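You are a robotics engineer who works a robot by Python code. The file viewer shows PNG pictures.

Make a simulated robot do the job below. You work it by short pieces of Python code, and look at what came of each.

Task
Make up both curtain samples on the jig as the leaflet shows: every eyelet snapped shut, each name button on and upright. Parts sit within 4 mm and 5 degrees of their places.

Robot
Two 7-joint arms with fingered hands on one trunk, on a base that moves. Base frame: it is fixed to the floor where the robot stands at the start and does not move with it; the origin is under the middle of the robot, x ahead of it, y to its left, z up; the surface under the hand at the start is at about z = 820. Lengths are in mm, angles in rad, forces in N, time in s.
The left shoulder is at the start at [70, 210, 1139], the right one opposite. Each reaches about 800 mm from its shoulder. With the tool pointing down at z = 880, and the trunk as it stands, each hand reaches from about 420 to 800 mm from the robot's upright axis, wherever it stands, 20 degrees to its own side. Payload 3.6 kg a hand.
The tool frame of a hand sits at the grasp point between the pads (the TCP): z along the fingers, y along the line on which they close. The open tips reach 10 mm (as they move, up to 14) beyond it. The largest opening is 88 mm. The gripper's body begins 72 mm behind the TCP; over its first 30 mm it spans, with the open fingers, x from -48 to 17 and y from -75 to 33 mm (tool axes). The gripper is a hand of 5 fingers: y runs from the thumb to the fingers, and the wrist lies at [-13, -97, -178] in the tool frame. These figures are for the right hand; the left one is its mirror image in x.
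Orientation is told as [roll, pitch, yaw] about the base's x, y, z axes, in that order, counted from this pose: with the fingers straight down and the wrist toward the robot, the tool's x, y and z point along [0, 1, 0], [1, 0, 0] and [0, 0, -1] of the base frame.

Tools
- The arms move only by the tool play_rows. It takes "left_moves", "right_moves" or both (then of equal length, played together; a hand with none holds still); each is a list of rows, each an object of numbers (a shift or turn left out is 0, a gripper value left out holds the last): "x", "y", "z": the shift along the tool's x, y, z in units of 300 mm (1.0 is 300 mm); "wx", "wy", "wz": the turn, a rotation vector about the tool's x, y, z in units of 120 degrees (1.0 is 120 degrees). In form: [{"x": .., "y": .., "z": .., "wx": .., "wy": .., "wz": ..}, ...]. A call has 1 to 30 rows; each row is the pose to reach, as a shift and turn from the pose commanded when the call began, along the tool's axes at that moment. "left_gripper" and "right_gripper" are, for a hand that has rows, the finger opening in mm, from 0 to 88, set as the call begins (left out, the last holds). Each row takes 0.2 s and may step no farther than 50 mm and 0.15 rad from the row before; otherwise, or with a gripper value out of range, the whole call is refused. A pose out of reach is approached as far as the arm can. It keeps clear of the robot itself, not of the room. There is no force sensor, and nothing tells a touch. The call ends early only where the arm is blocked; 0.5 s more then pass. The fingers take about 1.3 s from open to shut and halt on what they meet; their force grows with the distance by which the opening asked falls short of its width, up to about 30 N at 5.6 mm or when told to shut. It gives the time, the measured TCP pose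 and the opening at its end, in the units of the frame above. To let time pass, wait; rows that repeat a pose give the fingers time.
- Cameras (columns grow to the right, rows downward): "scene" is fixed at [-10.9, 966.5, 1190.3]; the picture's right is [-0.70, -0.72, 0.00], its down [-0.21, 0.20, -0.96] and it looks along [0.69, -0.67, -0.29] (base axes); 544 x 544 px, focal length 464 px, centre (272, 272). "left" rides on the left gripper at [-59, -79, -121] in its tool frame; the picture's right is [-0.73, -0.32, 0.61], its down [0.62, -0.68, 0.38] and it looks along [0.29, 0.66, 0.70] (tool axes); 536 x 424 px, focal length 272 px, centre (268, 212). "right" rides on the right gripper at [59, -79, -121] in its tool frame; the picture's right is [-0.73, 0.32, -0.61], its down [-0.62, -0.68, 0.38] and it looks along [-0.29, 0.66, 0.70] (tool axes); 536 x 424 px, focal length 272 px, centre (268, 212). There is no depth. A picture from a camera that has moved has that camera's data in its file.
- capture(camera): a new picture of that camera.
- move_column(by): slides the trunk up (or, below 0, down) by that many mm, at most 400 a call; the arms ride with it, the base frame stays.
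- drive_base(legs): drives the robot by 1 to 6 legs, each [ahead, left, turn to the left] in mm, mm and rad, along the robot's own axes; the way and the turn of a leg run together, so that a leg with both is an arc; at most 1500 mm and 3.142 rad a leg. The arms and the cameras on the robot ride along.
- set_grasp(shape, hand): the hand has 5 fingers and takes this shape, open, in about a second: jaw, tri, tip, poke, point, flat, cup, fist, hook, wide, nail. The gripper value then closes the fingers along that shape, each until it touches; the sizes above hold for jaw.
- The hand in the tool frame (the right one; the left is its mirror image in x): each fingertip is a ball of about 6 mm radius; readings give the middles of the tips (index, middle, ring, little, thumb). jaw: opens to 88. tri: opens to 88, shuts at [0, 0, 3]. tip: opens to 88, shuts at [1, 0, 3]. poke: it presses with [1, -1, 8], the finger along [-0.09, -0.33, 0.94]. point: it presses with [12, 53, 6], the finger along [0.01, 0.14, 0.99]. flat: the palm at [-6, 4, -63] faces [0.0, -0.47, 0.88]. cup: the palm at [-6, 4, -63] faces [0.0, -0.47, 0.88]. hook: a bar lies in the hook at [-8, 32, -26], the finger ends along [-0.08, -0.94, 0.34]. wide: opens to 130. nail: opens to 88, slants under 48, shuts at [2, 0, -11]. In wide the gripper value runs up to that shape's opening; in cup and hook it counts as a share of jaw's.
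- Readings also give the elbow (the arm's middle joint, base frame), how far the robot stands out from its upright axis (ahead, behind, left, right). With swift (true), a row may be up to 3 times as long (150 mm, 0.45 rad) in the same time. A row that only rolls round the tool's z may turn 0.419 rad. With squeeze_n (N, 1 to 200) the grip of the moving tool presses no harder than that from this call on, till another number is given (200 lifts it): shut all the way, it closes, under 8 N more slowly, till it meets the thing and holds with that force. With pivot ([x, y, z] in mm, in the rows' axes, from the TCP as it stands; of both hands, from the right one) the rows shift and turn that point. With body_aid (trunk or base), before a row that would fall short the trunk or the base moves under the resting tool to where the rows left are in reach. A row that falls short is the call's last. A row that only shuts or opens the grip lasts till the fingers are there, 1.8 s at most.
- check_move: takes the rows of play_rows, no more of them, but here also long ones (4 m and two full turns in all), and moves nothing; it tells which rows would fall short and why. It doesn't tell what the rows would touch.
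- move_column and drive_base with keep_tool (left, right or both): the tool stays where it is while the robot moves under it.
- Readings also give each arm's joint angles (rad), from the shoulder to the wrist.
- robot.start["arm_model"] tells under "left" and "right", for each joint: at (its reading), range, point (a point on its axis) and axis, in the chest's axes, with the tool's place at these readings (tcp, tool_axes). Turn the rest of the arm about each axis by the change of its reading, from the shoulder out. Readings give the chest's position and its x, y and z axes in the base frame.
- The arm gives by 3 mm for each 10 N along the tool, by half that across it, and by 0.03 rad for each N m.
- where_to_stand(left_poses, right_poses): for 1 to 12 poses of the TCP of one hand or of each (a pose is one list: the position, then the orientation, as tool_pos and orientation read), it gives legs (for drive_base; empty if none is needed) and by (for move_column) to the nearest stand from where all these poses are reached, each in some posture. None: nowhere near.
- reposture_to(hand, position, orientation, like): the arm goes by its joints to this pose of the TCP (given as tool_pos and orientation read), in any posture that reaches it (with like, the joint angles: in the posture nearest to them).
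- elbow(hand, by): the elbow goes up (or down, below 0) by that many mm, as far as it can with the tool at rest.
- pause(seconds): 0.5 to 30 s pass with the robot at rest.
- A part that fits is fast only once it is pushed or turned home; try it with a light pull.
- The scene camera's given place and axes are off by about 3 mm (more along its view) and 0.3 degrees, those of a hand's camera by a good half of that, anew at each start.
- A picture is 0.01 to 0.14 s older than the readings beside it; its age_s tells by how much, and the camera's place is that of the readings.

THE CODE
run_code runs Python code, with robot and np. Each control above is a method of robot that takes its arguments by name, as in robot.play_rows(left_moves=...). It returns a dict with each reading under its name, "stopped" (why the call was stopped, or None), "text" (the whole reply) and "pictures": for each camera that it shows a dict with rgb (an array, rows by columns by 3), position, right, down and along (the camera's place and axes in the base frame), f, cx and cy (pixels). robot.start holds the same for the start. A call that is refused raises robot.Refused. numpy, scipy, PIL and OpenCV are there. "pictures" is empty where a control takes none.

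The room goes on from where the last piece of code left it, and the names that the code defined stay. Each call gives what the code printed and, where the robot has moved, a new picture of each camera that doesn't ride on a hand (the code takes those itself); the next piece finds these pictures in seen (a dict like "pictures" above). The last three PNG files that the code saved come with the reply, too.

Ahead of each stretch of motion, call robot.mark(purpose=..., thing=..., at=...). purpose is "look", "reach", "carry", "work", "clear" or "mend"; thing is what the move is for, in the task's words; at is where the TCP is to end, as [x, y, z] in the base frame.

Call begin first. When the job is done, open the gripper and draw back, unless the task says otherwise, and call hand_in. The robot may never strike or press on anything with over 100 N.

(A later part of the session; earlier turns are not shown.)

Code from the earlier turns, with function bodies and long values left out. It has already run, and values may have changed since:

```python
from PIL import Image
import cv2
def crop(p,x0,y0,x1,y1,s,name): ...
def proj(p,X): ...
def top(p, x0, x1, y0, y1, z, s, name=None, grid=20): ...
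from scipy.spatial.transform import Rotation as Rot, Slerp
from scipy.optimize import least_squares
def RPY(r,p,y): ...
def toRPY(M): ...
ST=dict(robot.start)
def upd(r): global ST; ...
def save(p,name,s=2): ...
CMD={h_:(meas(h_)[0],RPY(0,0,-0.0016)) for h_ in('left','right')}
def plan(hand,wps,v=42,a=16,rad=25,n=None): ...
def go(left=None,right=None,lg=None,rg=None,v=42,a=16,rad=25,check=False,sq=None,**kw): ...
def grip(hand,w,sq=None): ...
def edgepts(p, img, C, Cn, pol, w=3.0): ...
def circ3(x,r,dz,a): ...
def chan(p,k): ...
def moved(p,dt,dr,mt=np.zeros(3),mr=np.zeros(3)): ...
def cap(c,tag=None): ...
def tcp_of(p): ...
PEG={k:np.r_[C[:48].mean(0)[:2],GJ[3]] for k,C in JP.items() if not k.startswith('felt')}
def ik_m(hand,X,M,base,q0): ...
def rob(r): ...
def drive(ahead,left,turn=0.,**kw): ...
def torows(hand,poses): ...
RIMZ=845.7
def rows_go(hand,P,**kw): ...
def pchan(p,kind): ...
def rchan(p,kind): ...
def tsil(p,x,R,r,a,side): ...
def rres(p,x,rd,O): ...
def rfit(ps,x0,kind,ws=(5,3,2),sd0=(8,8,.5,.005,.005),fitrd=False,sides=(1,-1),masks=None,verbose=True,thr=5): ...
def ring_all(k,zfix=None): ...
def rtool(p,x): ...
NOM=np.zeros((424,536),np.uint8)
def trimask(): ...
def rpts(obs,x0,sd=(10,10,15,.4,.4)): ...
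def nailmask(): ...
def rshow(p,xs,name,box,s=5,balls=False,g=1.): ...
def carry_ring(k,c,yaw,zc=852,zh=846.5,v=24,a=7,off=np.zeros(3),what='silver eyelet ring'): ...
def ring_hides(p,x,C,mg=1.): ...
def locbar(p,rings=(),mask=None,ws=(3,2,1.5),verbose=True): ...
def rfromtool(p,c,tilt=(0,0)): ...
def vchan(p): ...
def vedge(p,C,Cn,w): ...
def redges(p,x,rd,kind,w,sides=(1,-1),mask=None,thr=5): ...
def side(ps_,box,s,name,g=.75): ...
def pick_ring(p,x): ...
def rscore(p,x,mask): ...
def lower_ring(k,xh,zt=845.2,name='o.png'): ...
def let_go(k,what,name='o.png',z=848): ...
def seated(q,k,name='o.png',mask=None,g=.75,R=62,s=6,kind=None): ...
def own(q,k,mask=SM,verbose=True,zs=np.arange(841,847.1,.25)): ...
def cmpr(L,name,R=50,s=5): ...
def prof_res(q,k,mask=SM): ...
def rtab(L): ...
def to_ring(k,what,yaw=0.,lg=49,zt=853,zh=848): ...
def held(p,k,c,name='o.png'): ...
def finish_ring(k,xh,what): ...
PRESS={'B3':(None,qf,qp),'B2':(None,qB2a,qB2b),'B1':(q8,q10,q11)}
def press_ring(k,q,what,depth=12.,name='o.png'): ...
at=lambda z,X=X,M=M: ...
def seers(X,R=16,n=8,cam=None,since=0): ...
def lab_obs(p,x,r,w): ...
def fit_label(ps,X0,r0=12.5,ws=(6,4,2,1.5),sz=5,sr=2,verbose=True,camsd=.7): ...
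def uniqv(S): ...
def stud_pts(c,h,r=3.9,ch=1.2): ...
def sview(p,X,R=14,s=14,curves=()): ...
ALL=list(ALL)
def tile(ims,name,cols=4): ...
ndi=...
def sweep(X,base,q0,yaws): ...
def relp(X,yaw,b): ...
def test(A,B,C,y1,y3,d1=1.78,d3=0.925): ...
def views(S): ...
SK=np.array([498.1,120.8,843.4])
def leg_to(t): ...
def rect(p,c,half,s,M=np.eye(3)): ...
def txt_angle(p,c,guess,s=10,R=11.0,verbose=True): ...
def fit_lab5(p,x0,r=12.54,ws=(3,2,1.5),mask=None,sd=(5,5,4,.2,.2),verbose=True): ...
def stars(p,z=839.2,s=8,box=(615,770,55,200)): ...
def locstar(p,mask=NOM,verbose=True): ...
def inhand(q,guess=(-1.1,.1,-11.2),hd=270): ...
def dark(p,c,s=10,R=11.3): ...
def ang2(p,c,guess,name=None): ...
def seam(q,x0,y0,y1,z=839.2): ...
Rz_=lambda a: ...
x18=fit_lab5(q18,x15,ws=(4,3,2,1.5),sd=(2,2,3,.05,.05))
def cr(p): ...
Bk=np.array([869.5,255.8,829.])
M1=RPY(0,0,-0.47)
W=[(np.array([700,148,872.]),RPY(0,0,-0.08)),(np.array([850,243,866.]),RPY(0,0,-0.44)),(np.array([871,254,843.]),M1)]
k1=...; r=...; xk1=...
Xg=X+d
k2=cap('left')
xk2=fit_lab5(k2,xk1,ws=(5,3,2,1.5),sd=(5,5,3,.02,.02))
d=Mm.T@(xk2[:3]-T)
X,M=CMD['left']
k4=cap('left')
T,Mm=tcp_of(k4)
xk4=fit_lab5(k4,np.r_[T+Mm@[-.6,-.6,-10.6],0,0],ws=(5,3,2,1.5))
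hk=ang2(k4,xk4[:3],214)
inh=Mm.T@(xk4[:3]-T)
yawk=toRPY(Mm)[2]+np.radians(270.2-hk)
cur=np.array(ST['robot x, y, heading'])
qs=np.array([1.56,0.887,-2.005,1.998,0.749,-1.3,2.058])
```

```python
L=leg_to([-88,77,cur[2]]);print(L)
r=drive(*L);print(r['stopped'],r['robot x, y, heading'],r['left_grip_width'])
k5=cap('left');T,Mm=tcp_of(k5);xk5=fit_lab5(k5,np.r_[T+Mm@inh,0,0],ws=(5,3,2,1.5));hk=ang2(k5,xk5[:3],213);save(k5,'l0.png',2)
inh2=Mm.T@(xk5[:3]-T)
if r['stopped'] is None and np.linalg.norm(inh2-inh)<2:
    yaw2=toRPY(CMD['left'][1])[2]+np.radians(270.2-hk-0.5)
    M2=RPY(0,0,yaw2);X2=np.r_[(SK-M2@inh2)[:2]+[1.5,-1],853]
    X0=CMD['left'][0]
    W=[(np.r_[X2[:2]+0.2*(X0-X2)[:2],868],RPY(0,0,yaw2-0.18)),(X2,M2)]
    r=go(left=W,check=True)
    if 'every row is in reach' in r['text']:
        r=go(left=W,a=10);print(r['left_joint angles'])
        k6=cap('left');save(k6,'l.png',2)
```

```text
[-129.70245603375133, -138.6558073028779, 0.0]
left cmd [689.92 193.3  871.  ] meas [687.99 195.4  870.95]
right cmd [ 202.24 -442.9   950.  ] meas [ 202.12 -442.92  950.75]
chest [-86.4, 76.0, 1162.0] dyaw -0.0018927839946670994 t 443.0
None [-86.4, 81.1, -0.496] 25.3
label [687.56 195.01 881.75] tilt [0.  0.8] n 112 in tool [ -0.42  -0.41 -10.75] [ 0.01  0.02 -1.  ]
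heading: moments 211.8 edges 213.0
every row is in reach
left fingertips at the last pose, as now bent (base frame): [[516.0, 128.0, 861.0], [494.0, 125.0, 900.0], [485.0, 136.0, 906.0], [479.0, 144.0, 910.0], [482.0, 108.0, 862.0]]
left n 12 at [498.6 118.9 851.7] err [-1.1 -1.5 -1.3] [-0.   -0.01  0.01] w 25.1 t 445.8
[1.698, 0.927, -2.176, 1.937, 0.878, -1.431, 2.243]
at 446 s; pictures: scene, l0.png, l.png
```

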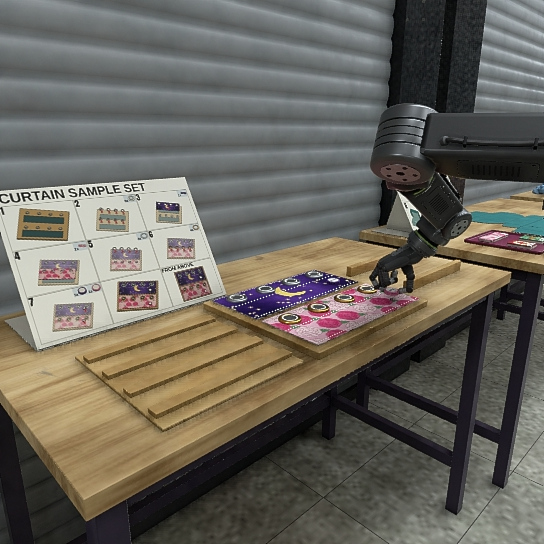

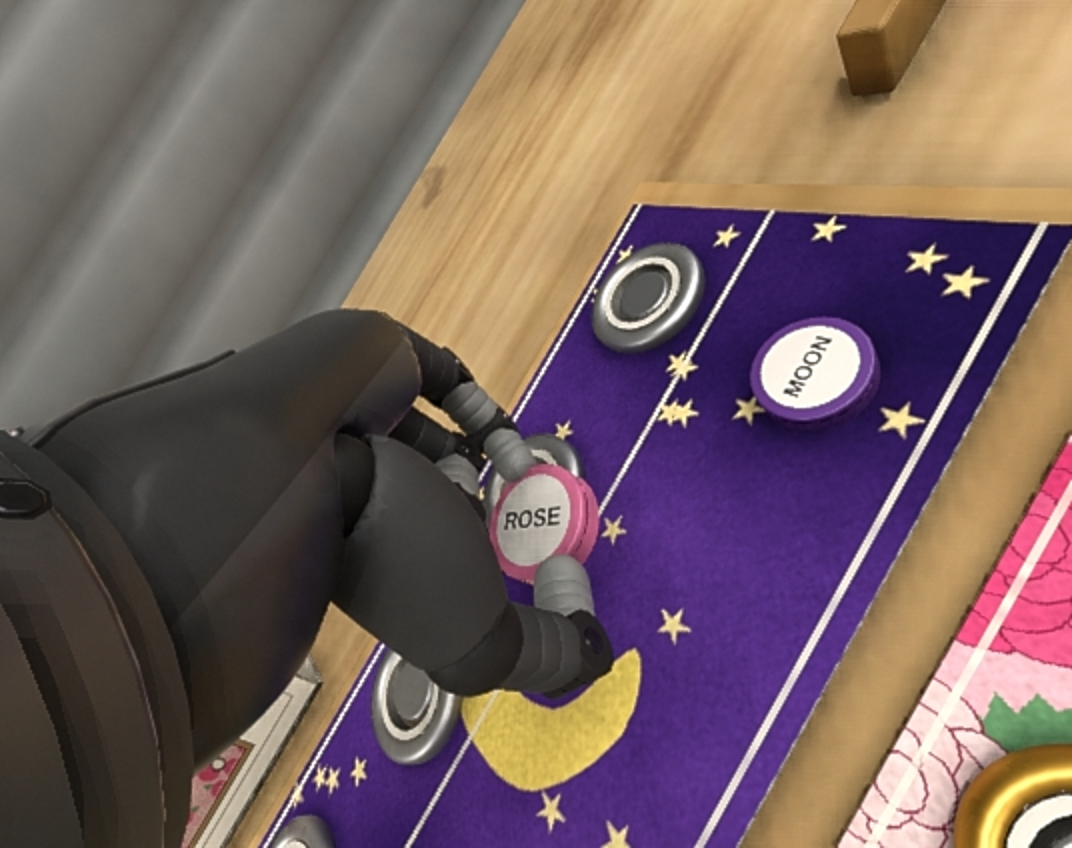

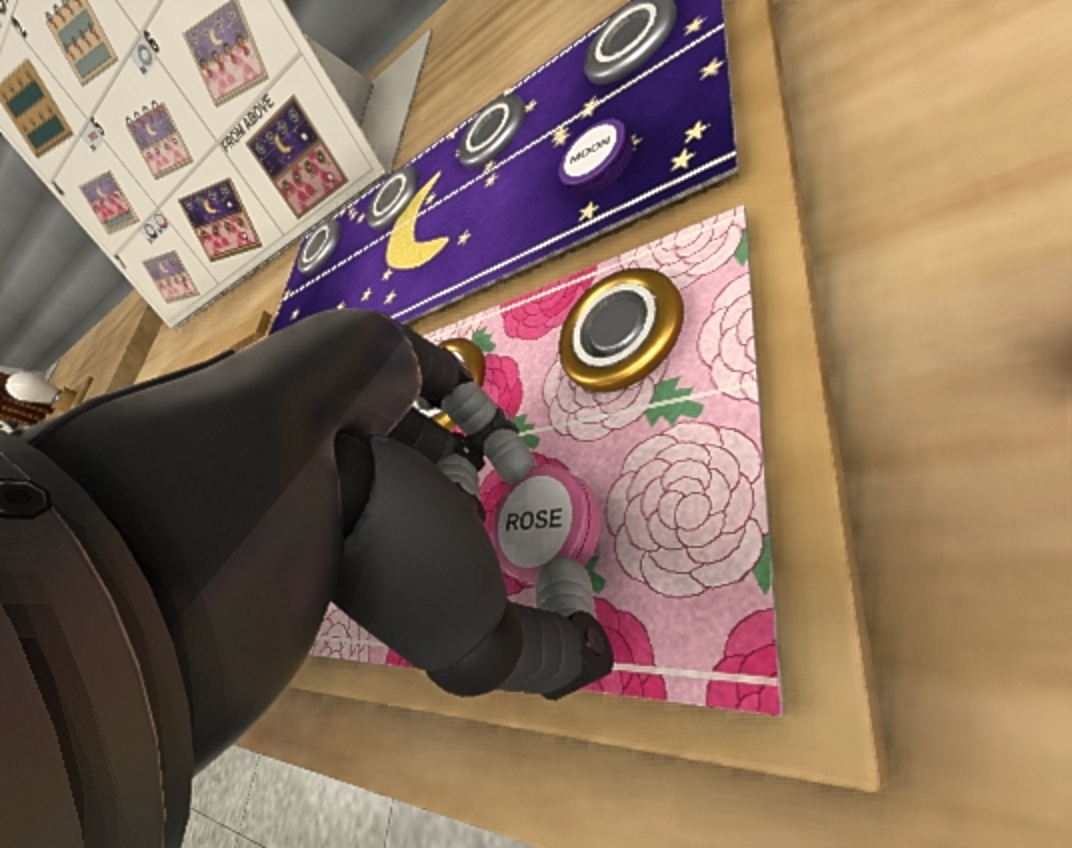

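```python
refk=PRESS['F4'][1];BOX=(478,535,70,104)
def hp(p,z=839.2,s=8,box=BOX):
    g=top(p,*box,z,s,grid=0).astype(np.float32)[...,1];g=np.log(g+20);return (ndi.gaussian_filter(g,2)-ndi.gaussian_filter(g,14)).astype(np.float32)
def locrose(p,verbose=True):
    q=locbar(p,mask=NOM,verbose=False);s=8;m=4
    big=hp(q,box=(BOX[0]-m,BOX[1]+m,BOX[2]-m,BOX[3]+m));t=hp(refk)
    R=cv2.matchTemplate(big,t,cv2.TM_CCOEFF_NORMED);i,j=np.unravel_index(R.argmax(),R.shape)
    sub=lambda a,b,c:.5*(a-c)/(a-2*b+c)
    di=i+sub(*R[i-1:i+2,j])-m*s;dj=j+sub(*R[i,j-1:j+2])-m*s
    dd=np.array([di/s,dj/s,0.]);q2=moved(q,dd,np.zeros(3));q2['TM']=(q['TM'][0]+dd,q['TM'][1])
    if verbose:print('rose shift',dd,'score %.2f'%R.max(),'TCP',q2['TM'][0])
    return q2
g6=locrose(k6);T,Mm=tcp_of(g6);xk6=fit_lab5(g6,np.r_[T+Mm@inh2,0,0],ws=(5,3,2,1.5));a6=ang2(g6,xk6[:3],270)
tile([top(refk,460,560,55,155,839.2,6,grid=10),top(g6,460,560,55,155,839.2,6,grid=10)],'t.png',2)
n=Rot.from_rotvec([xk6[3],xk6[4],0]).apply([0,0,1]);bot=xk6[:3]-8.7*n;print('bottom',bot,'d',SK-bot)
own(locbar(k6,mask=NOM,verbose=False),'F4',mask=NOM)
g5=locbar(k5,mask=NOM);xm=fit_lab5(g5,x18,ws=(4,3,2,1.5));ang2(g5,xm[:3],270)
```

```text
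rose shift [-0.08 -0.45  0.  ] score 0.96 TCP [500.39 119.12 852.66]
label [499.98 118.59 862.67] tilt [ 0. -1.] n 107 in tool [ -0.29  -0.6  -10.01] [ 0.   -0.01 -1.  ]
heading: moments 269.0 edges 269.2
bottom [500.13 118.59 853.97] d [ -2.03   2.21 -10.57]
F4 rim off [-0.02 -0.04] r 12.75 n 90 | ring below rim 3.56 | free: 3.57 [0.18 0.18] [-0.8  1.2]
loc [ 0.51 -0.4   0.52  0.   -0.   -0.  ] TCP [688.8 194.8 871.6] [('F3', 12, 5, -0.3), ('F3', 15, 8, 0.6), ('B2', 12, 42, -0.0), ('B2', 15, 25, 0.0), ('B3', 12, 23, -0.2), ('B3', 15, 24, 0.0), ('B4', 12, 60, -0.1), ('B4', 15, 42, 0.0)]
label [658.83 120.62 848.68] tilt [-0.5 -0.1] n 120 in tool [-79.86   6.12  22.74] [ 0.01  0.   -1.  ]
heading: moments 268.2 edges 268.6
at 446 s; pictures: t.png
```

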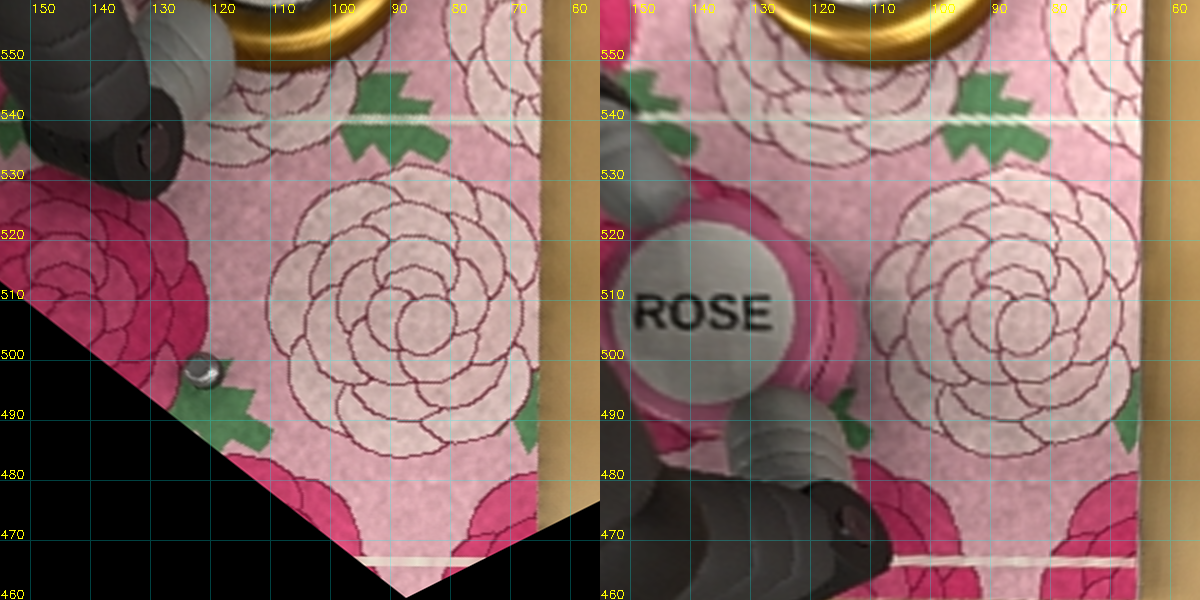

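```python
X,M=CMD['left'];aimk=SK+[-.3,-.2,0];d=aimk-bot
X3=np.r_[X[:2]+d[:2],X[2]+d[2]+2.5]
rows_go('left',[((X+X3)/2+np.r_[d[:2]/2,0],M),(X3,M)])
k7=cap('left');g7=locrose(k7);T,Mm=tcp_of(g7);xk7=fit_lab5(g7,np.r_[T+Mm@inh2,0,0],ws=(5,3,2,1.5));a7=ang2(g7,xk7[:3],270)
n=Rot.from_rotvec([xk7[3],xk7[4],0]).apply([0,0,1]);bot=xk7[:3]-8.7*n;d=aimk-bot;print('bottom',bot,'d',d)
if np.linalg.norm(d[:2])<1.5:
    X,M=CMD['left'];Xa=np.r_[X[:2]+d[:2],X[2]];dz=xk7[2]-847.9
    rows_go('left',[(Xa-[0,0,dz/3],M),(Xa-[0,0,2*dz/3],M),(Xa-[0,0,dz],M)])
    k8=cap('left');g8=locrose(k8);T,Mm=tcp_of(g8);xk8=fit_lab5(g8,np.r_[T+Mm@inh2,0,0],ws=(5,3,2,1.5));a8=ang2(g8,xk8[:3],270);print(CMD['left'][0])
    crop(k8,220,195,330,320,8,'c.png')
```

```text
left at [497.3 121.4 842.3] err [-0.1 -1.  -2.6] [-0.   -0.01  0.01] w 25.1 [[-1.0, 18.0, -11.2], [6.8, -1.6, -48.6], [21.0, -3.8, -54.5], [31.3, -5.8, -59.5], [-0.7, -21.2, -9.6]] t 446.8
rose shift [-0.23 -0.43  0.  ] score 0.96 TCP [497.82 121.12 844.19]
label [497.42 120.55 854.15] tilt [ 0.2 -1. ] n 105 in tool [-0.31 -0.61 -9.97] [ 0.   -0.01 -1.  ]
heading: moments 269.2 edges 269.4
bottom [497.56 120.58 845.46] d [ 0.24  0.02 -2.06]
left at [496.5 122.9 835.7] err [-1.2  0.5 -3. ] [-0.   -0.01  0.01] w 25.1 [[-1.0, 18.0, -11.2], [6.8, -1.6, -48.6], [21.0, -3.8, -54.5], [31.3, -5.8, -59.5], [-0.7, -21.2, -9.6]] t 447.8
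rose shift [-0.12 -0.47  0.  ] score 0.97 TCP [497.95 120.96 838.18]
label [497.53 120.34 848.27] tilt [ 0.4 -0.9] n 105 in tool [ -0.35  -0.66 -10.09] [-0.   -0.01 -1.  ]
heading: moments 269.2 edges 269.2
[497.65 122.4  838.68]
at 448 s; pictures: scene, c.png
```

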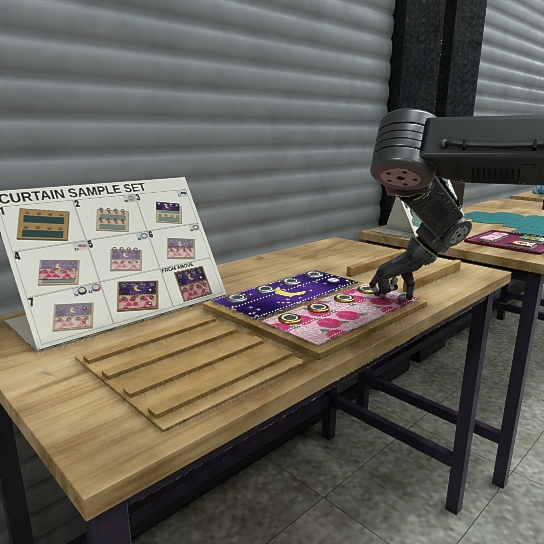

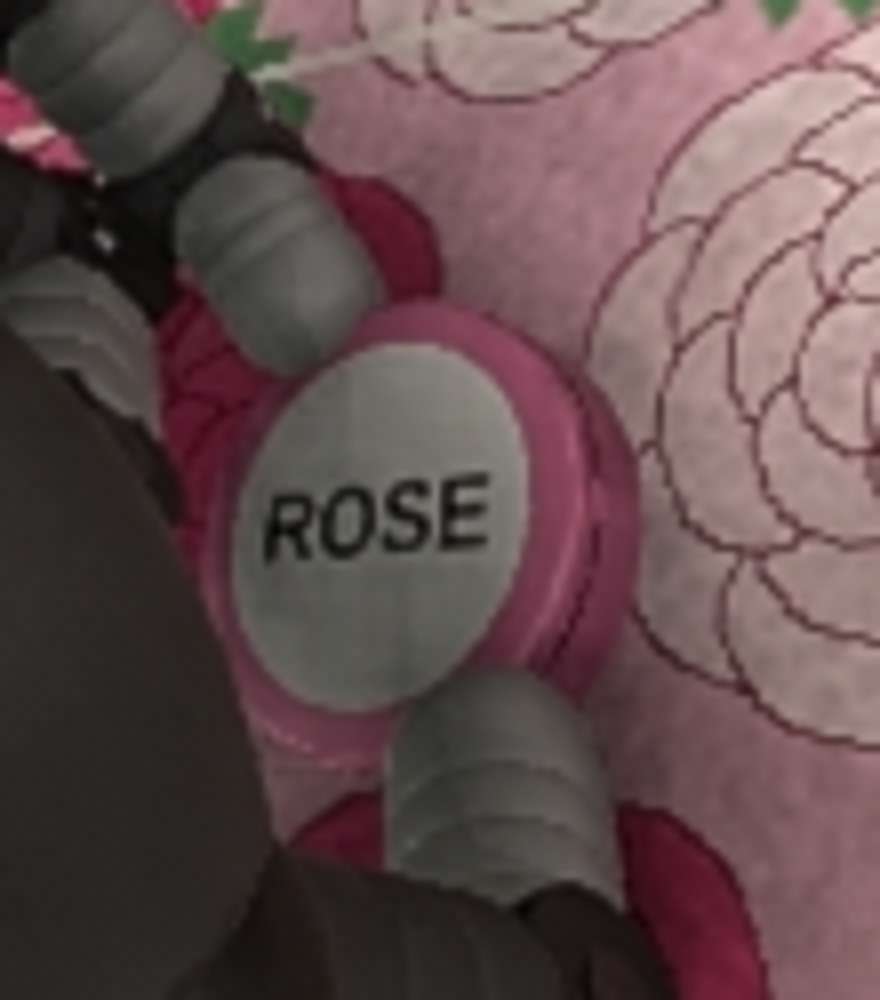

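```python
X,M=CMD['left']
robot.mark(purpose='work',thing='pink name button',at=[498.1,120.8,844])
rows_go('left',[(X-[0,0,.5],M),(X,M),(X+[0,0,5.5],M),(X+[0,0,11],M),(X+[0,0,13],M)],left_gripper=39,squeeze_n=200)
k9=cap('left');g9=locrose(k9);xk9=fit_lab5(g9,xk8,ws=(5,3,2,1.5));a9=ang2(g9,xk9[:3],270)
crop(k9,220,195,330,320,8,'c.png')
def seam2(q,x0,y0,y1,z=839.2):
    s=8;im=top(q,x0-4,x0+4,y0,y1,z,s,grid=0).astype(float)[...,1];w=np.clip(im-np.median(im,0)-12,0,None)**2
    xs=x0+4-(np.arange(im.shape[0])+.5)/s;ys=y1-(np.arange(im.shape[1])+.5)/s;ok=w.sum(0)>300
    xc=(w*xs[:,None]).sum(0)[ok]/w.sum(0)[ok];k=np.polyfit(ys[ok],xc,1);return 270-np.degrees(np.arctan(k[0]))
print('seam',seam2(g9,466.3,68,108),seam2(g6,466.3,68,105))
```

```text
left at [496.8 121.7 849. ] err [-0.9 -0.7 -2.7] [-0.   -0.01  0.01] w 39.7 [[-1.1, 26.0, -10.3], [7.0, -2.7, -39.9], [20.9, -6.7, -45.6], [29.3, -7.0, -52.5], [-1.2, -26.7, -10.5]] t 450.2
rose shift [-0.02 -0.42  0.  ] score 0.96 TCP [498.06 120.72 850.6 ]
label [497.38 120.2  848.52] tilt [ 0.3 -0.1] n 109 in tool [-0.1  -0.85  2.09] [-0.01 -0.   -1.  ]
heading: moments 269.8 edges 270.0
seam 269.6351792964145 269.71928088759
at 450 s; pictures: scene, c.png
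```

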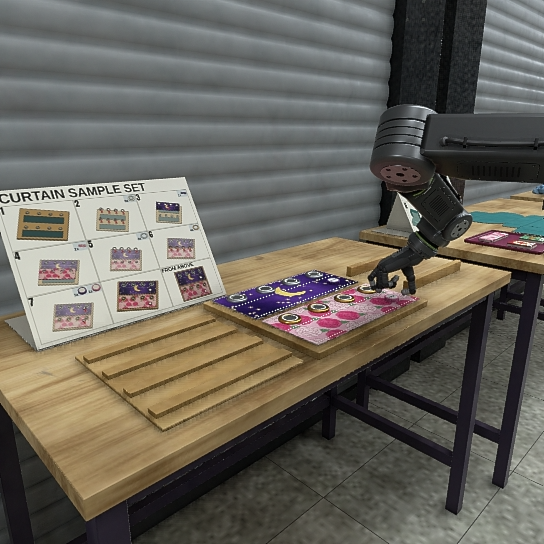

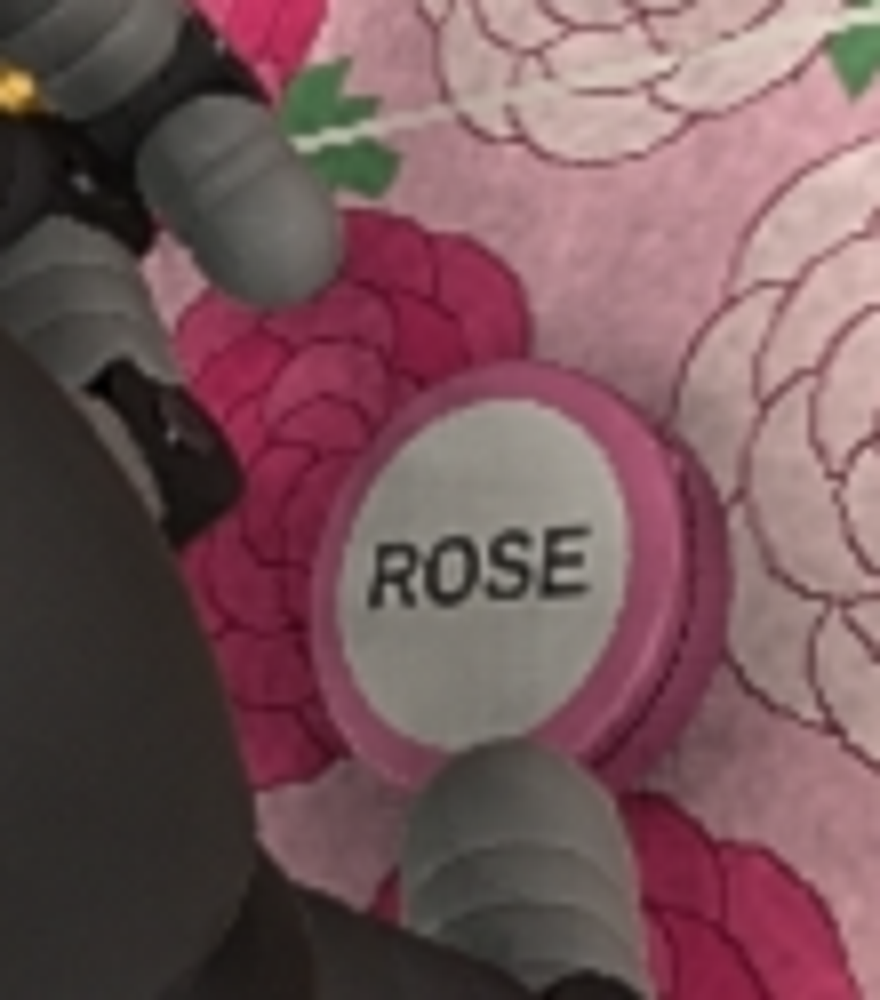

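```python
X,M=CMD['left'];X=X+M@np.array([0.8,-0.7,0])
rows_go('left',[(X-[0,0,z],M) for z in (.5,1.5,3.5,6,9.5,14,18,18)],left_gripper=23,squeeze_n=200)
k10=cap('left');g10=locrose(k10);xk10=fit_lab5(g10,xk9,ws=(4,3,2,1.5),sd=(2,2,3,.05,.05));a10=ang2(g10,xk10[:3],270);print(CMD['left'][0])
crop(k10,220,195,330,320,8,'c.png')
```

```text
left at [494.8 120.5 842. ] err [-1.8 -2.2  8.3] [-0.01 -0.01  0.01] w 24.0 [[-2.8, 16.2, -12.1], [7.0, -2.7, -39.9], [22.0, -6.1, -47.3], [29.3, -7.0, -52.5], [-1.3, -15.6, -13.1]] t 452.5
rose shift [-0.01 -0.42  0.  ] score 0.96 TCP [496.96 120.32 842.15]
label [497.62 119.81 848.46] tilt [-0.1 -0.1] n 87 in tool [-0.84  0.36 -6.3 ] [-0.01  0.01 -1.  ]
heading: moments 269.2 edges 270.0
[496.64 122.74 833.68]
at 452 s; pictures: scene, c.png
```

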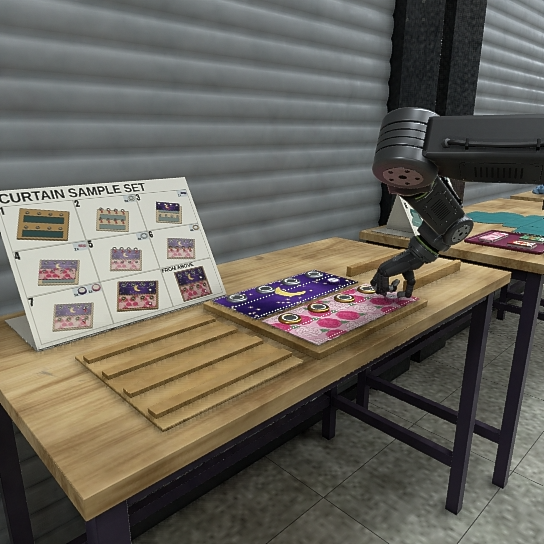

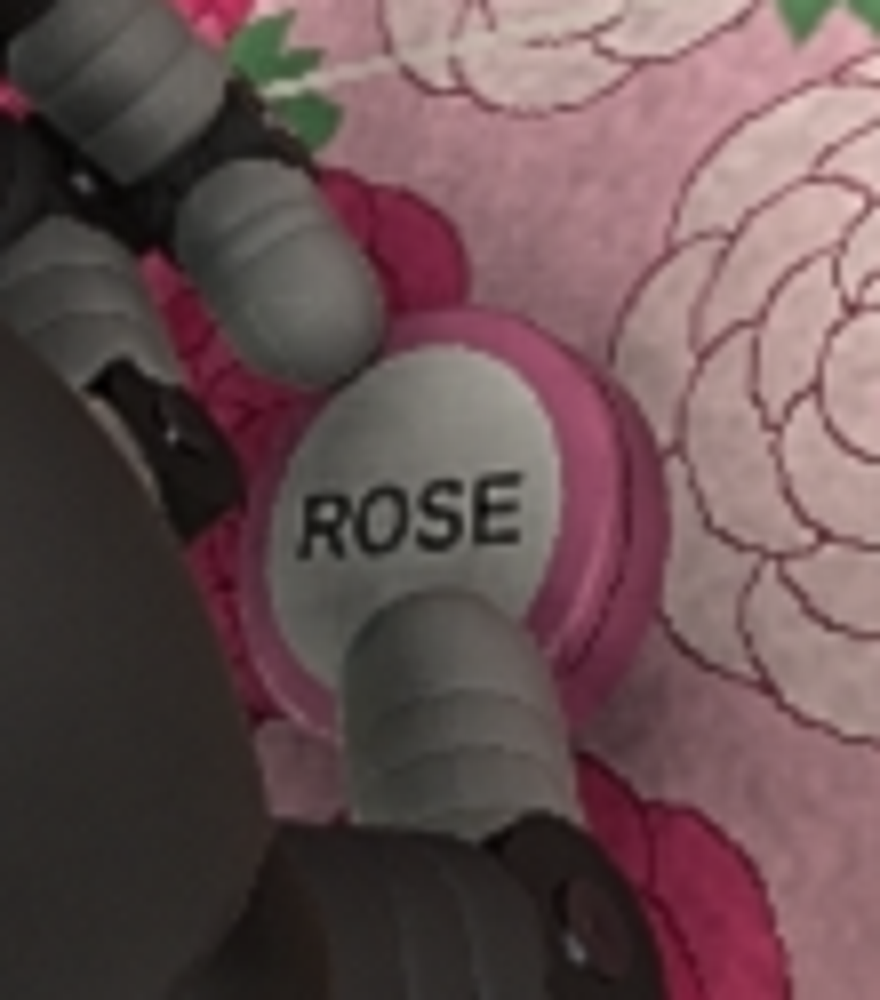

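```python
X,M=CMD['left'];X=X+M@np.array([0,0.6,0])
rows_go('left',[(np.r_[X[:2],841],M),(np.r_[X[:2],847],M),(np.r_[X[:2],849],M)])
rows_go('left',[(np.r_[X[:2],849],M),(np.r_[X[:2],848],M),(np.r_[X[:2],843],M),(np.r_[X[:2],838],M)],left_gripper=40)
k11=cap('left');g11=locrose(k11);xk11=fit_lab5(g11,xk10,ws=(4,3,2,1.5),sd=(2,2,3,.05,.05));ang2(g11,xk11[:3],270)
T,Mm=tcp_of(g11);d=Mm.T@(xk11[:3]-T)
if abs(d[0]+.8)<1.6 and abs(d[1])<2.5 and -13<d[2]<-9.5:
    X,M=CMD['left']
    grip('left',23,4)
    k12=cap('left')
    rows_go('left',[(X+[0,0,2.5],M),(X+[0,0,4.5],M)])
    k13=cap('left')
    def cr(p):return np.array(Image.fromarray(p['rgb'][100:380,190:470]).resize((700,700),Image.BICUBIC))
    tile([cr(k12),cr(k13)],'c.png',2)
    g12=locbar(k12,mask=NOM);g13=locbar(k13,mask=NOM)
    tile([top(q,540,600,78,138,RIMZ,8,grid=0) for q in (g12,g13)],'t.png',2)
```

```text
left at [497.1 122.5 847.5] err [-0.1 -0.5 -1.5] [-0.   -0.01  0.01] w 26.0 [[-2.5, 17.9, -9.4], [7.0, -2.7, -39.9], [22.0, -6.1, -47.3], [29.3, -7.0, -52.5], [-1.8, -20.3, -9.1]] t 453.8
left at [496.5 123.5 836. ] err [-0.7  0.5 -2. ] [-0.   -0.01  0.01] w 39.6 [[-0.3, 25.7, -10.1], [7.0, -2.7, -39.9], [22.0, -6.1, -47.3], [29.3, -7.0, -52.5], [-0.9, -27.3, -10.4]] t 455.4
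rose shift [-0.18 -0.37  0.  ] score 0.96 TCP [497.67 121.59 837.64]
label [497.65 119.99 848.29] tilt [ 0.1 -0.2] n 115 in tool [ -1.39  -0.81 -10.65] [-0. -0. -1.]
heading: moments 269.6 edges 270.0
left w 27.0 [[-2.0, 18.8, -11.5], [7.1, -3.8, -45.3], [20.7, -4.8, -51.0], [30.1, -6.0, -56.6], [-1.5, -20.7, -12.1]] [496.3, 123.3, 835.6] t 456.9
left at [496.2 122.7 840.2] err [-1.  -0.3 -2.3] [-0.   -0.01  0.01] w 26.9 [[-1.3, 18.9, -10.7], [6.9, -1.6, -45.9], [20.7, -4.8, -51.0], [30.1, -6.0, -56.6], [-1.5, -20.7, -12.1]] t 457.8
loc [ 0.27  0.56  0.92 -0.    0.   -0.  ] TCP [497.3 121.7 837.4] [('F3', 12, 16, -0.4), ('F3', 15, 7, -0.4), ('F4', 12, 60, -0.2), ('F4', 15, 25, -0.2), ('B1', 12, 52, 0.4), ('B1', 15, 32, -0.5), ('B2', 12, 60, 0.3), ('B2', 15, 34, -0.3), ('B3', 12, 60, 0.3), ('B3', 15, 35, -0.3), ('B4', 12, 17, -0.2), ('B4', 15, 9, -0.3)]
loc [-0.82 -0.33 -0.18 -0.   -0.   -0.  ] TCP [496.1 120.9 841.2] [('F3', 12, 16, 0.1), ('F3', 15, 8, 0.0), ('F4', 12, 56, 0.0), ('F4', 15, 27, 0.2), ('B1', 12, 51, 0.4), ('B1', 15, 32, -0.5), ('B2', 12, 60, 0.2), ('B2', 15, 35, -0.3), ('B3', 12, 60, 0.1), ('B3', 15, 36, -0.3), ('B4', 12, 25, 0.0), ('B4', 15, 12, -0.0)]
at 458 s; pictures: scene, c.png, t.png
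```

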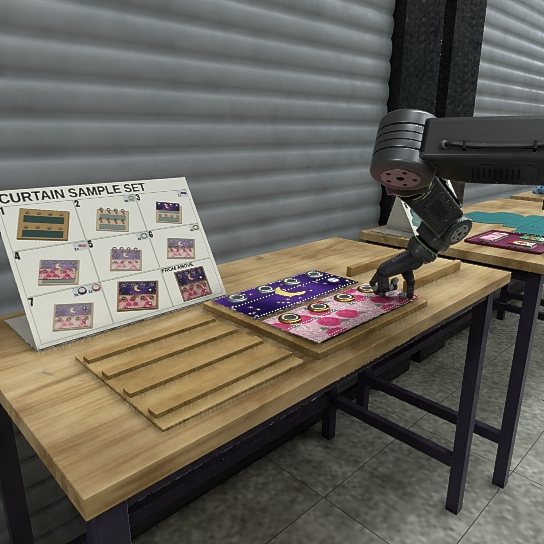

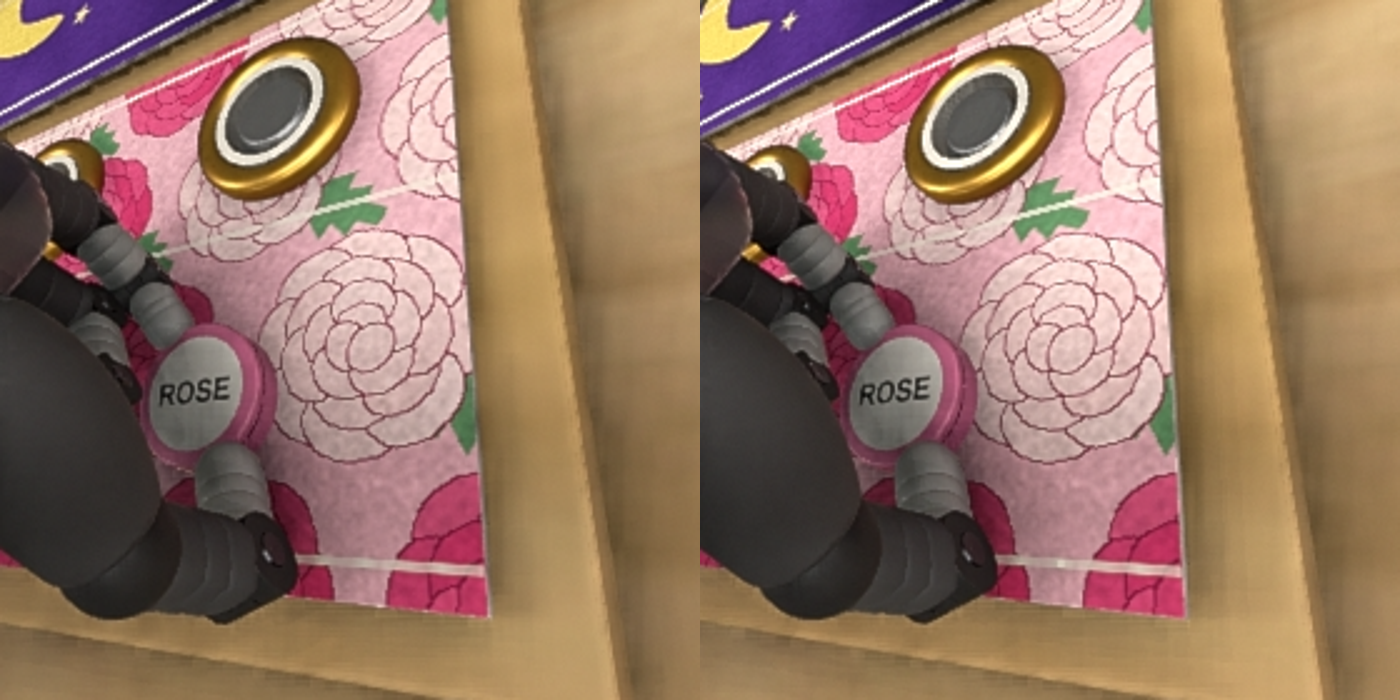

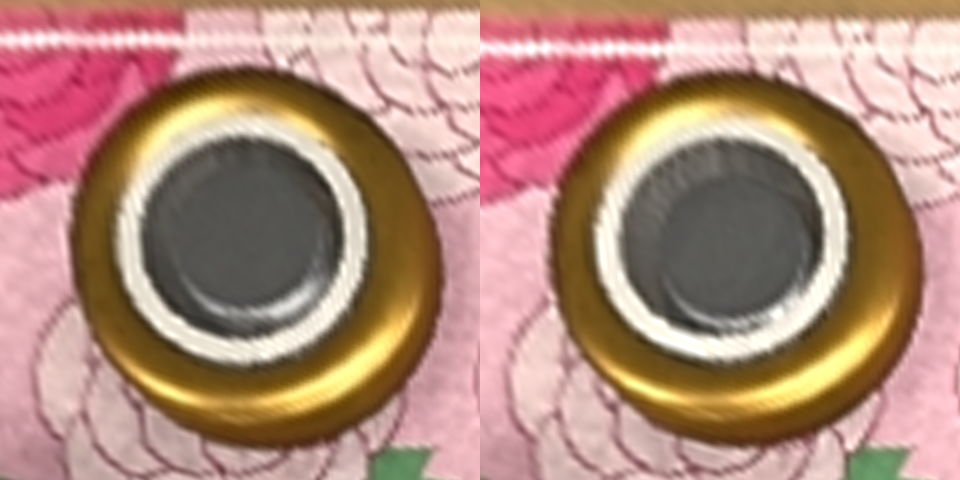

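```python
X,M=CMD['left'];X=np.r_[X[:2]+[0.4,0],838]
rows_go('left',[(X+[0,0,1.5],M),(X-[0,0,2],M)])
robot.mark(purpose='clear',thing='pink name button',at=[485,150,930])
rows_go('left',[(X-[0,0,2],M),(X-[0,0,.5],M),(X+[0,0,7],M),(X+[0,0,20],M),(X+[-2,3,42],Rz_(-2)@M),(X+[-7,14,70],Rz_(-8)@M),(X+[-11,24,87],Rz_(-14)@M),(X+[-12,27,92],Rz_(-17)@M)],left_gripper=46,squeeze_n=200)
f1=cap('left');save(f1,'l.png',2);gf=locbar(f1,mask=NOM)
top(gf,440,780,40,430,841,3,'t.png',grid=0)
```

```text
left at [495.5 122.3 834.9] err [-2.1 -0.7 -1.1] [-0.   -0.01  0.01] w 27.2 [[-1.9, 18.8, -11.0], [6.9, -1.6, -45.9], [20.7, -4.8, -51.0], [30.1, -6.0, -56.6], [-1.5, -20.7, -12.1]] t 458.6
left at [485.  150.  927.2] err [-0.6 -0.  -2.8] [-0.01 -0.01  0.02] w 46.6 [[0.4, 29.3, -11.6], [6.8, -3.2, -38.9], [21.0, -6.1, -46.7], [31.4, -7.0, -51.6], [-0.5, -30.0, -11.0]] t 461.7
loc [-1.01 -1.42 -0.18 -0.    0.    0.  ] TCP [484.3 148.9 928.4] [('F3', 12, 60, -0.1), ('F3', 15, 28, -0.1), ('F4', 12, 60, -0.1), ('F4', 15, 25, 0.0), ('B2', 12, 49, 0.3), ('B2', 15, 33, -0.2), ('B3', 12, 60, 0.2), ('B3', 15, 44, -0.3), ('B4', 12, 60, 0.1), ('B4', 15, 45, -0.2)]
at 462 s; pictures: scene, l.png, t.png
```

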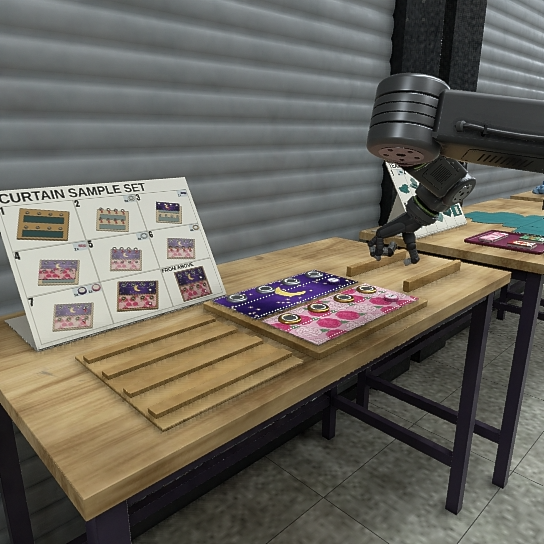

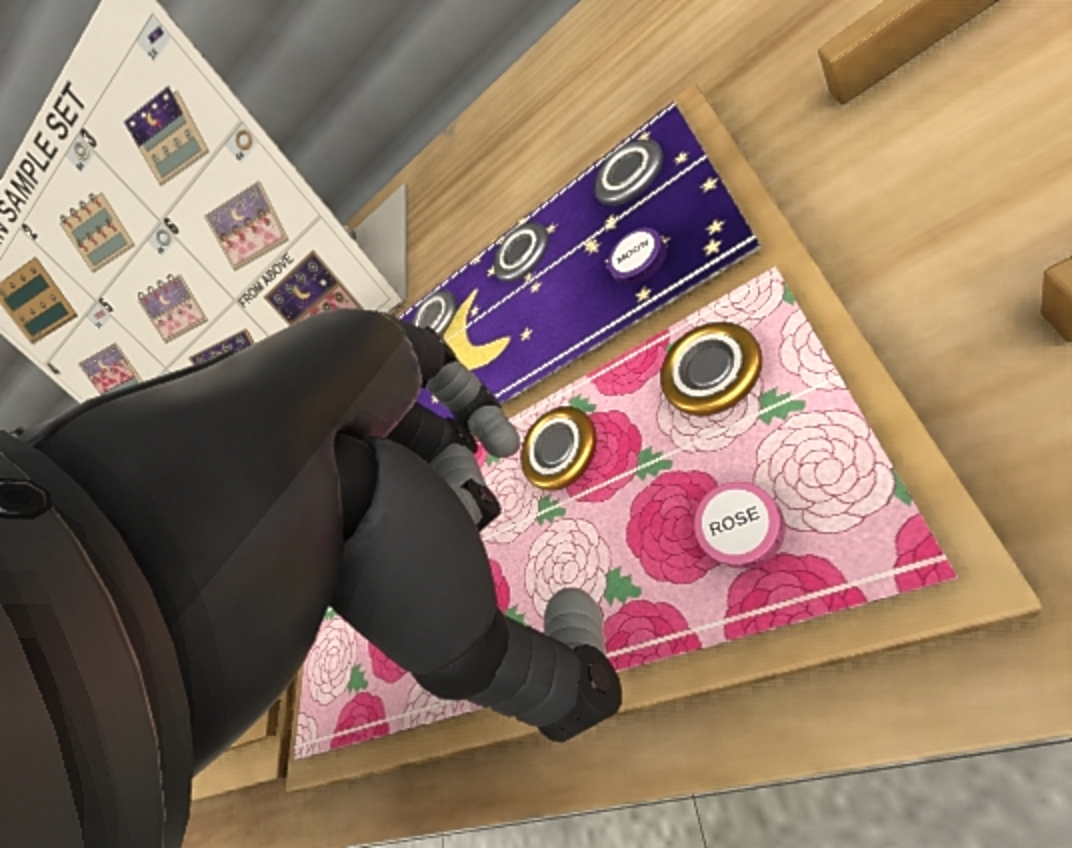

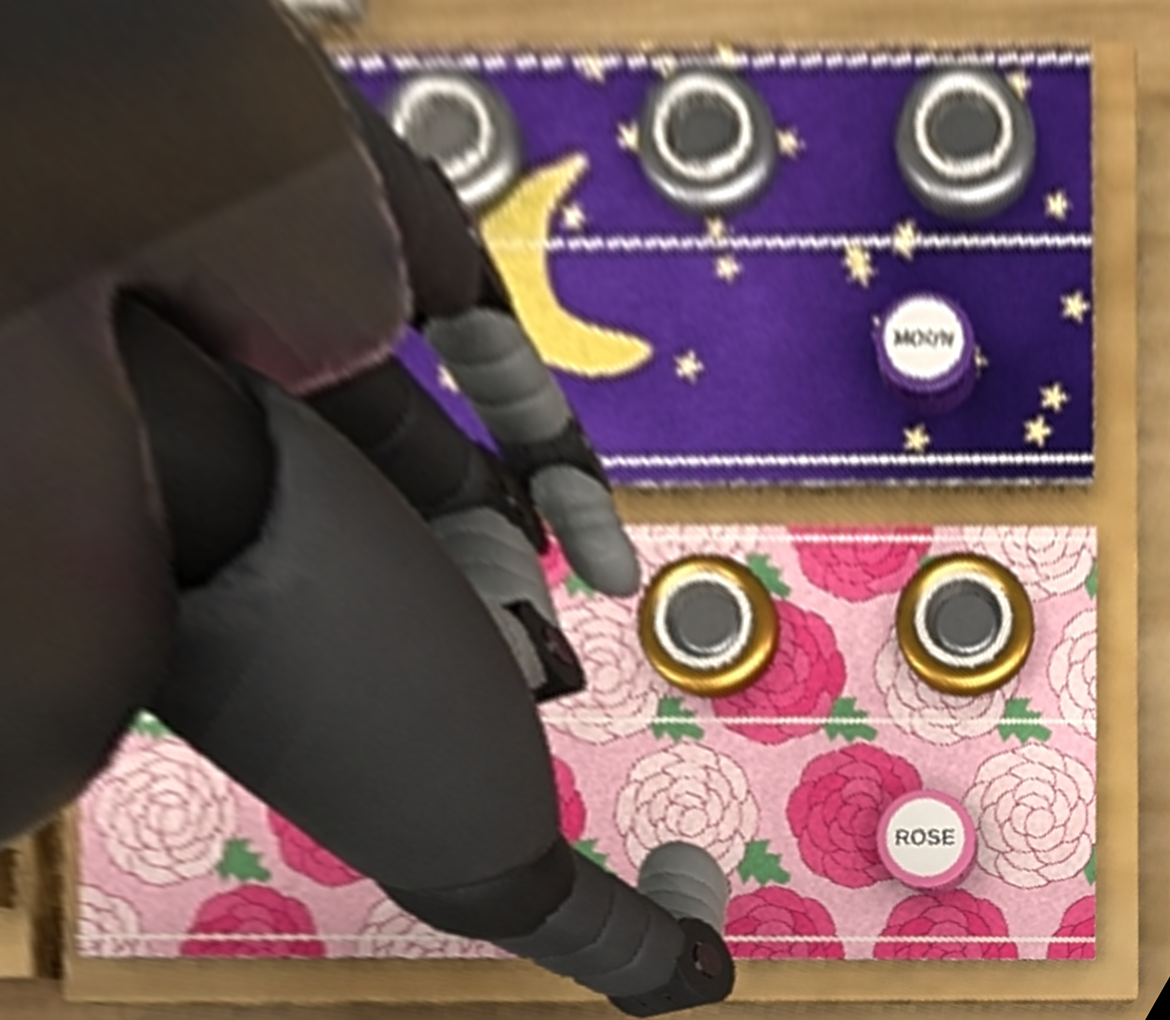

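```python
xr=fit_lab5(gf,xk11,ws=(4,3,2,1.5));ang2(gf,xr[:3],270)
xm=fit_lab5(gf,x18,ws=(4,3,2,1.5),sd=(2,2,1,.03,.03));ang2(gf,xm[:3],270)
print('seam pink',seam2(gf,466.3,68,160))
# rim heights of the back row from the low, oblique views
def rimz(q,k):
    a=np.radians(np.arange(0,360,4));z=np.r_[PEG[k][:2],RIMZ]
    for w in (3,2,1.5):
        cc=np.r_[z,0,0];C=circ3(cc,12.75,0,a);u=proj(q,C)
        if u.min()<3 or u[:,0].max()>532 or u[:,1].max()>420:return None
        ok=NOM[u[:,1].astype(int),u[:,0].astype(int)]==0
        e,nn,st=edgepts(q,chan(q,'white'),C,circ3(cc,13.2,0,a),1,w);ok&=st>8
        if ok.sum()<25:return None
        z=least_squares(lambda z:np.r_[rob(((proj(q,circ3(np.r_[z,0,0],12.75,0,a[ok]))-e[ok])*nn[ok]).sum(1)/.7),(z[:2]-PEG[k][:2])/.05],z).x
    return round(z[2]-RIMZ,2)
g6b=locbar(k6,mask=NOM,verbose=False)
for nm,q in (('k5',g5),('k6',g6b),('k12',g12),('final',gf)):print(nm,{k:rimz(q,k) for k in PEG})
sc=cap('scene');crop(sc,195,255,440,365,5,'c.png')
tile([top(g6b,PEG[k][0]-32,PEG[k][0]+32,PEG[k][1]-32,PEG[k][1]+32,RIMZ,4.5,grid=0) for k in ('B1','B2','B3','B4')],'t.png',4)
crop(k6,100,35,185,120,10,'leaf.png')
```

```text
label [498.07 119.79 848.39] tilt [0.2 0. ] n 120 in tool [-30.94   6.06  80.22] [-0.01  0.   -1.  ]
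heading: moments 269.8 edges 270.4
label [657.37 120.11 849.39] tilt [ 0.5 -1.5] n 120 in tool [-69.22 160.69  80.06] [-0.01 -0.02 -1.  ]
heading: moments 268.0 edges 266.6
seam pink 269.78756870499416
k5 {'F1': None, 'F2': None, 'F3': None, 'F4': None, 'B1': None, 'B2': np.float64(-0.13), 'B3': np.float64(0.37), 'B4': np.float64(-0.0)}
k6 {'F1': None, 'F2': None, 'F3': np.float64(-0.72), 'F4': np.float64(-0.03), 'B1': np.float64(-0.22), 'B2': np.float64(-0.3), 'B3': np.float64(-0.1), 'B4': np.float64(-0.07)}
k12 {'F1': None, 'F2': None, 'F3': None, 'F4': np.float64(-0.06), 'B1': np.float64(-0.29), 'B2': np.float64(-0.26), 'B3': np.float64(-0.04), 'B4': None}
final {'F1': None, 'F2': None, 'F3': np.float64(-0.08), 'F4': np.float64(0.26), 'B1': None, 'B2': np.float64(-0.55), 'B3': np.float64(-0.26), 'B4': np.float64(-0.21)}
at 462 s; pictures: c.png, t.png, leaf.png
```

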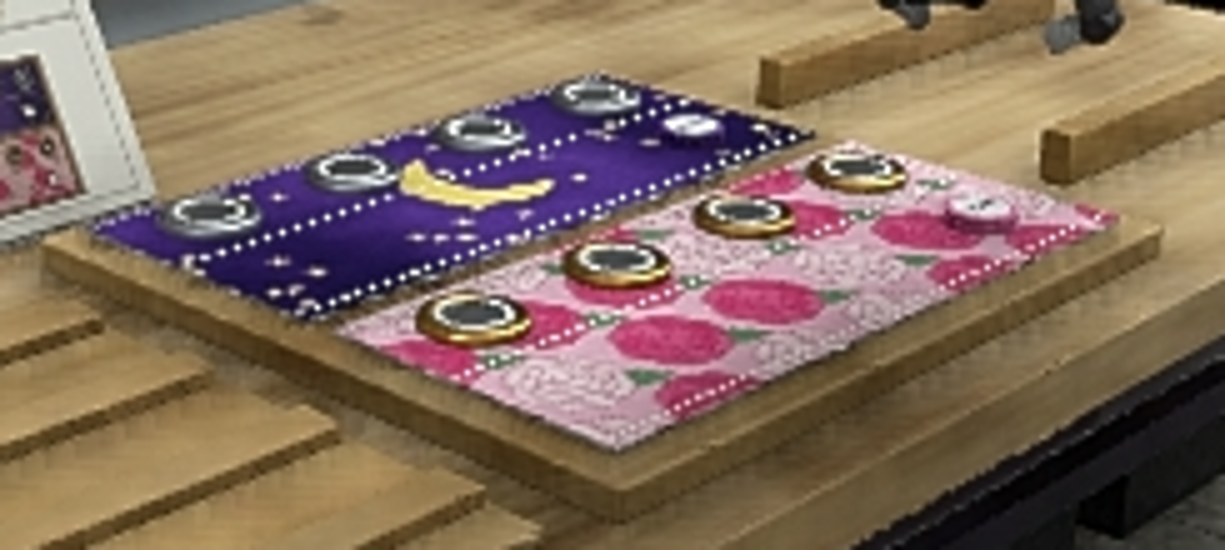

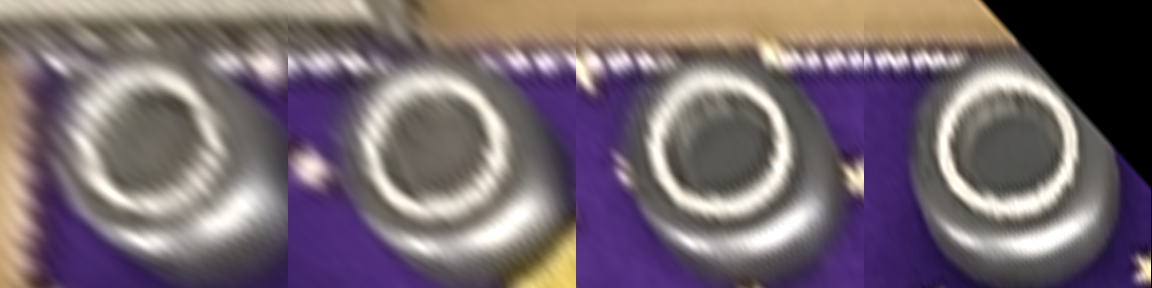

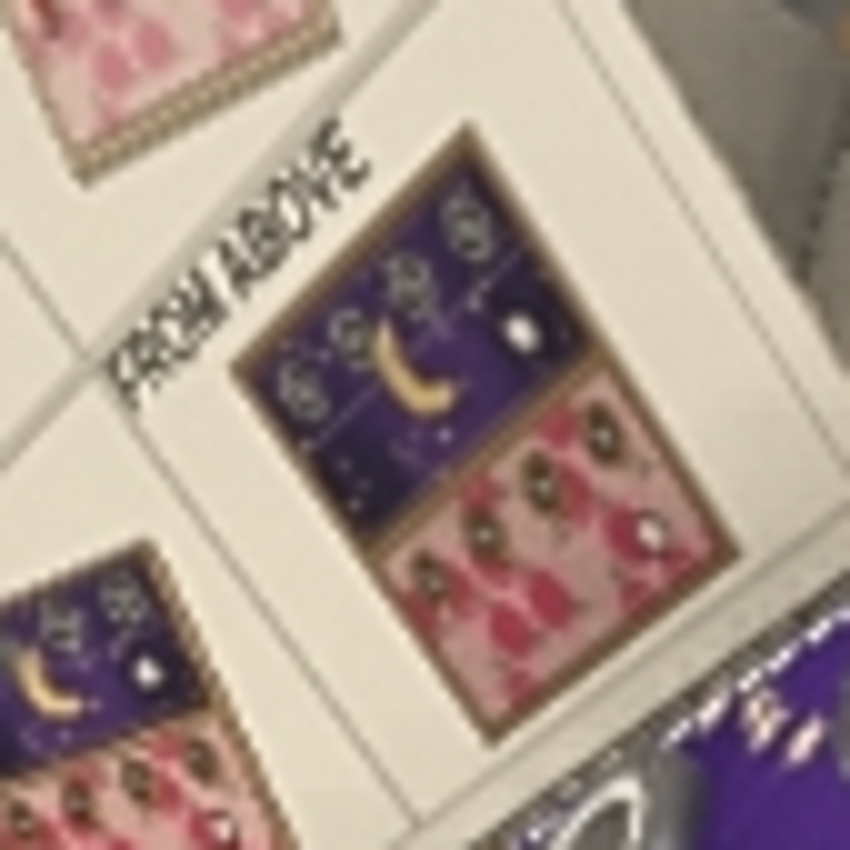

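```python
X,M=CMD['left']
W=[(np.array([415,215,985.]),RPY(0,0,0.0))]
r=go(left=W,check=True)
if 'every row is in reach' in r['text']:
    robot.mark(purpose='clear',thing='curtain samples',at=[415,215,985])
    P=plan('left',W,42,14,25)
    r=upd(robot.play_rows(left_moves=torows('left',P),right_moves=[{'x':0}]*len(P),left_gripper=88,right_gripper=88));CMD['left']=P[-1]
    print(r['stopped'],r['left_tool_pos'],r['left_grip_width'],r['right_tool_pos'],r['right_grip_width'])
    f2=cap('left');save(f2,'l.png',2);sc=cap('scene');crop(sc,195,255,440,365,5,'c.png')
```

```text
left hand would fall short: row 4, 5 (row 4: joint 3, 6 at its end (1 is at the shoulder); short by 29.0 mm and 0.052 rad; another posture of the arm reaches the last pose; with body_aid the robot looks for a place from which the rows are in reach)
left fingertips at the last pose, as now bent (base frame): [[441.0, 214.0, 993.0], [409.0, 221.0, 1022.0], [406.0, 235.0, 1029.0], [404.0, 245.0, 1034.0], [382.0, 213.0, 993.0]]
at 462 s; pictures: scene
```

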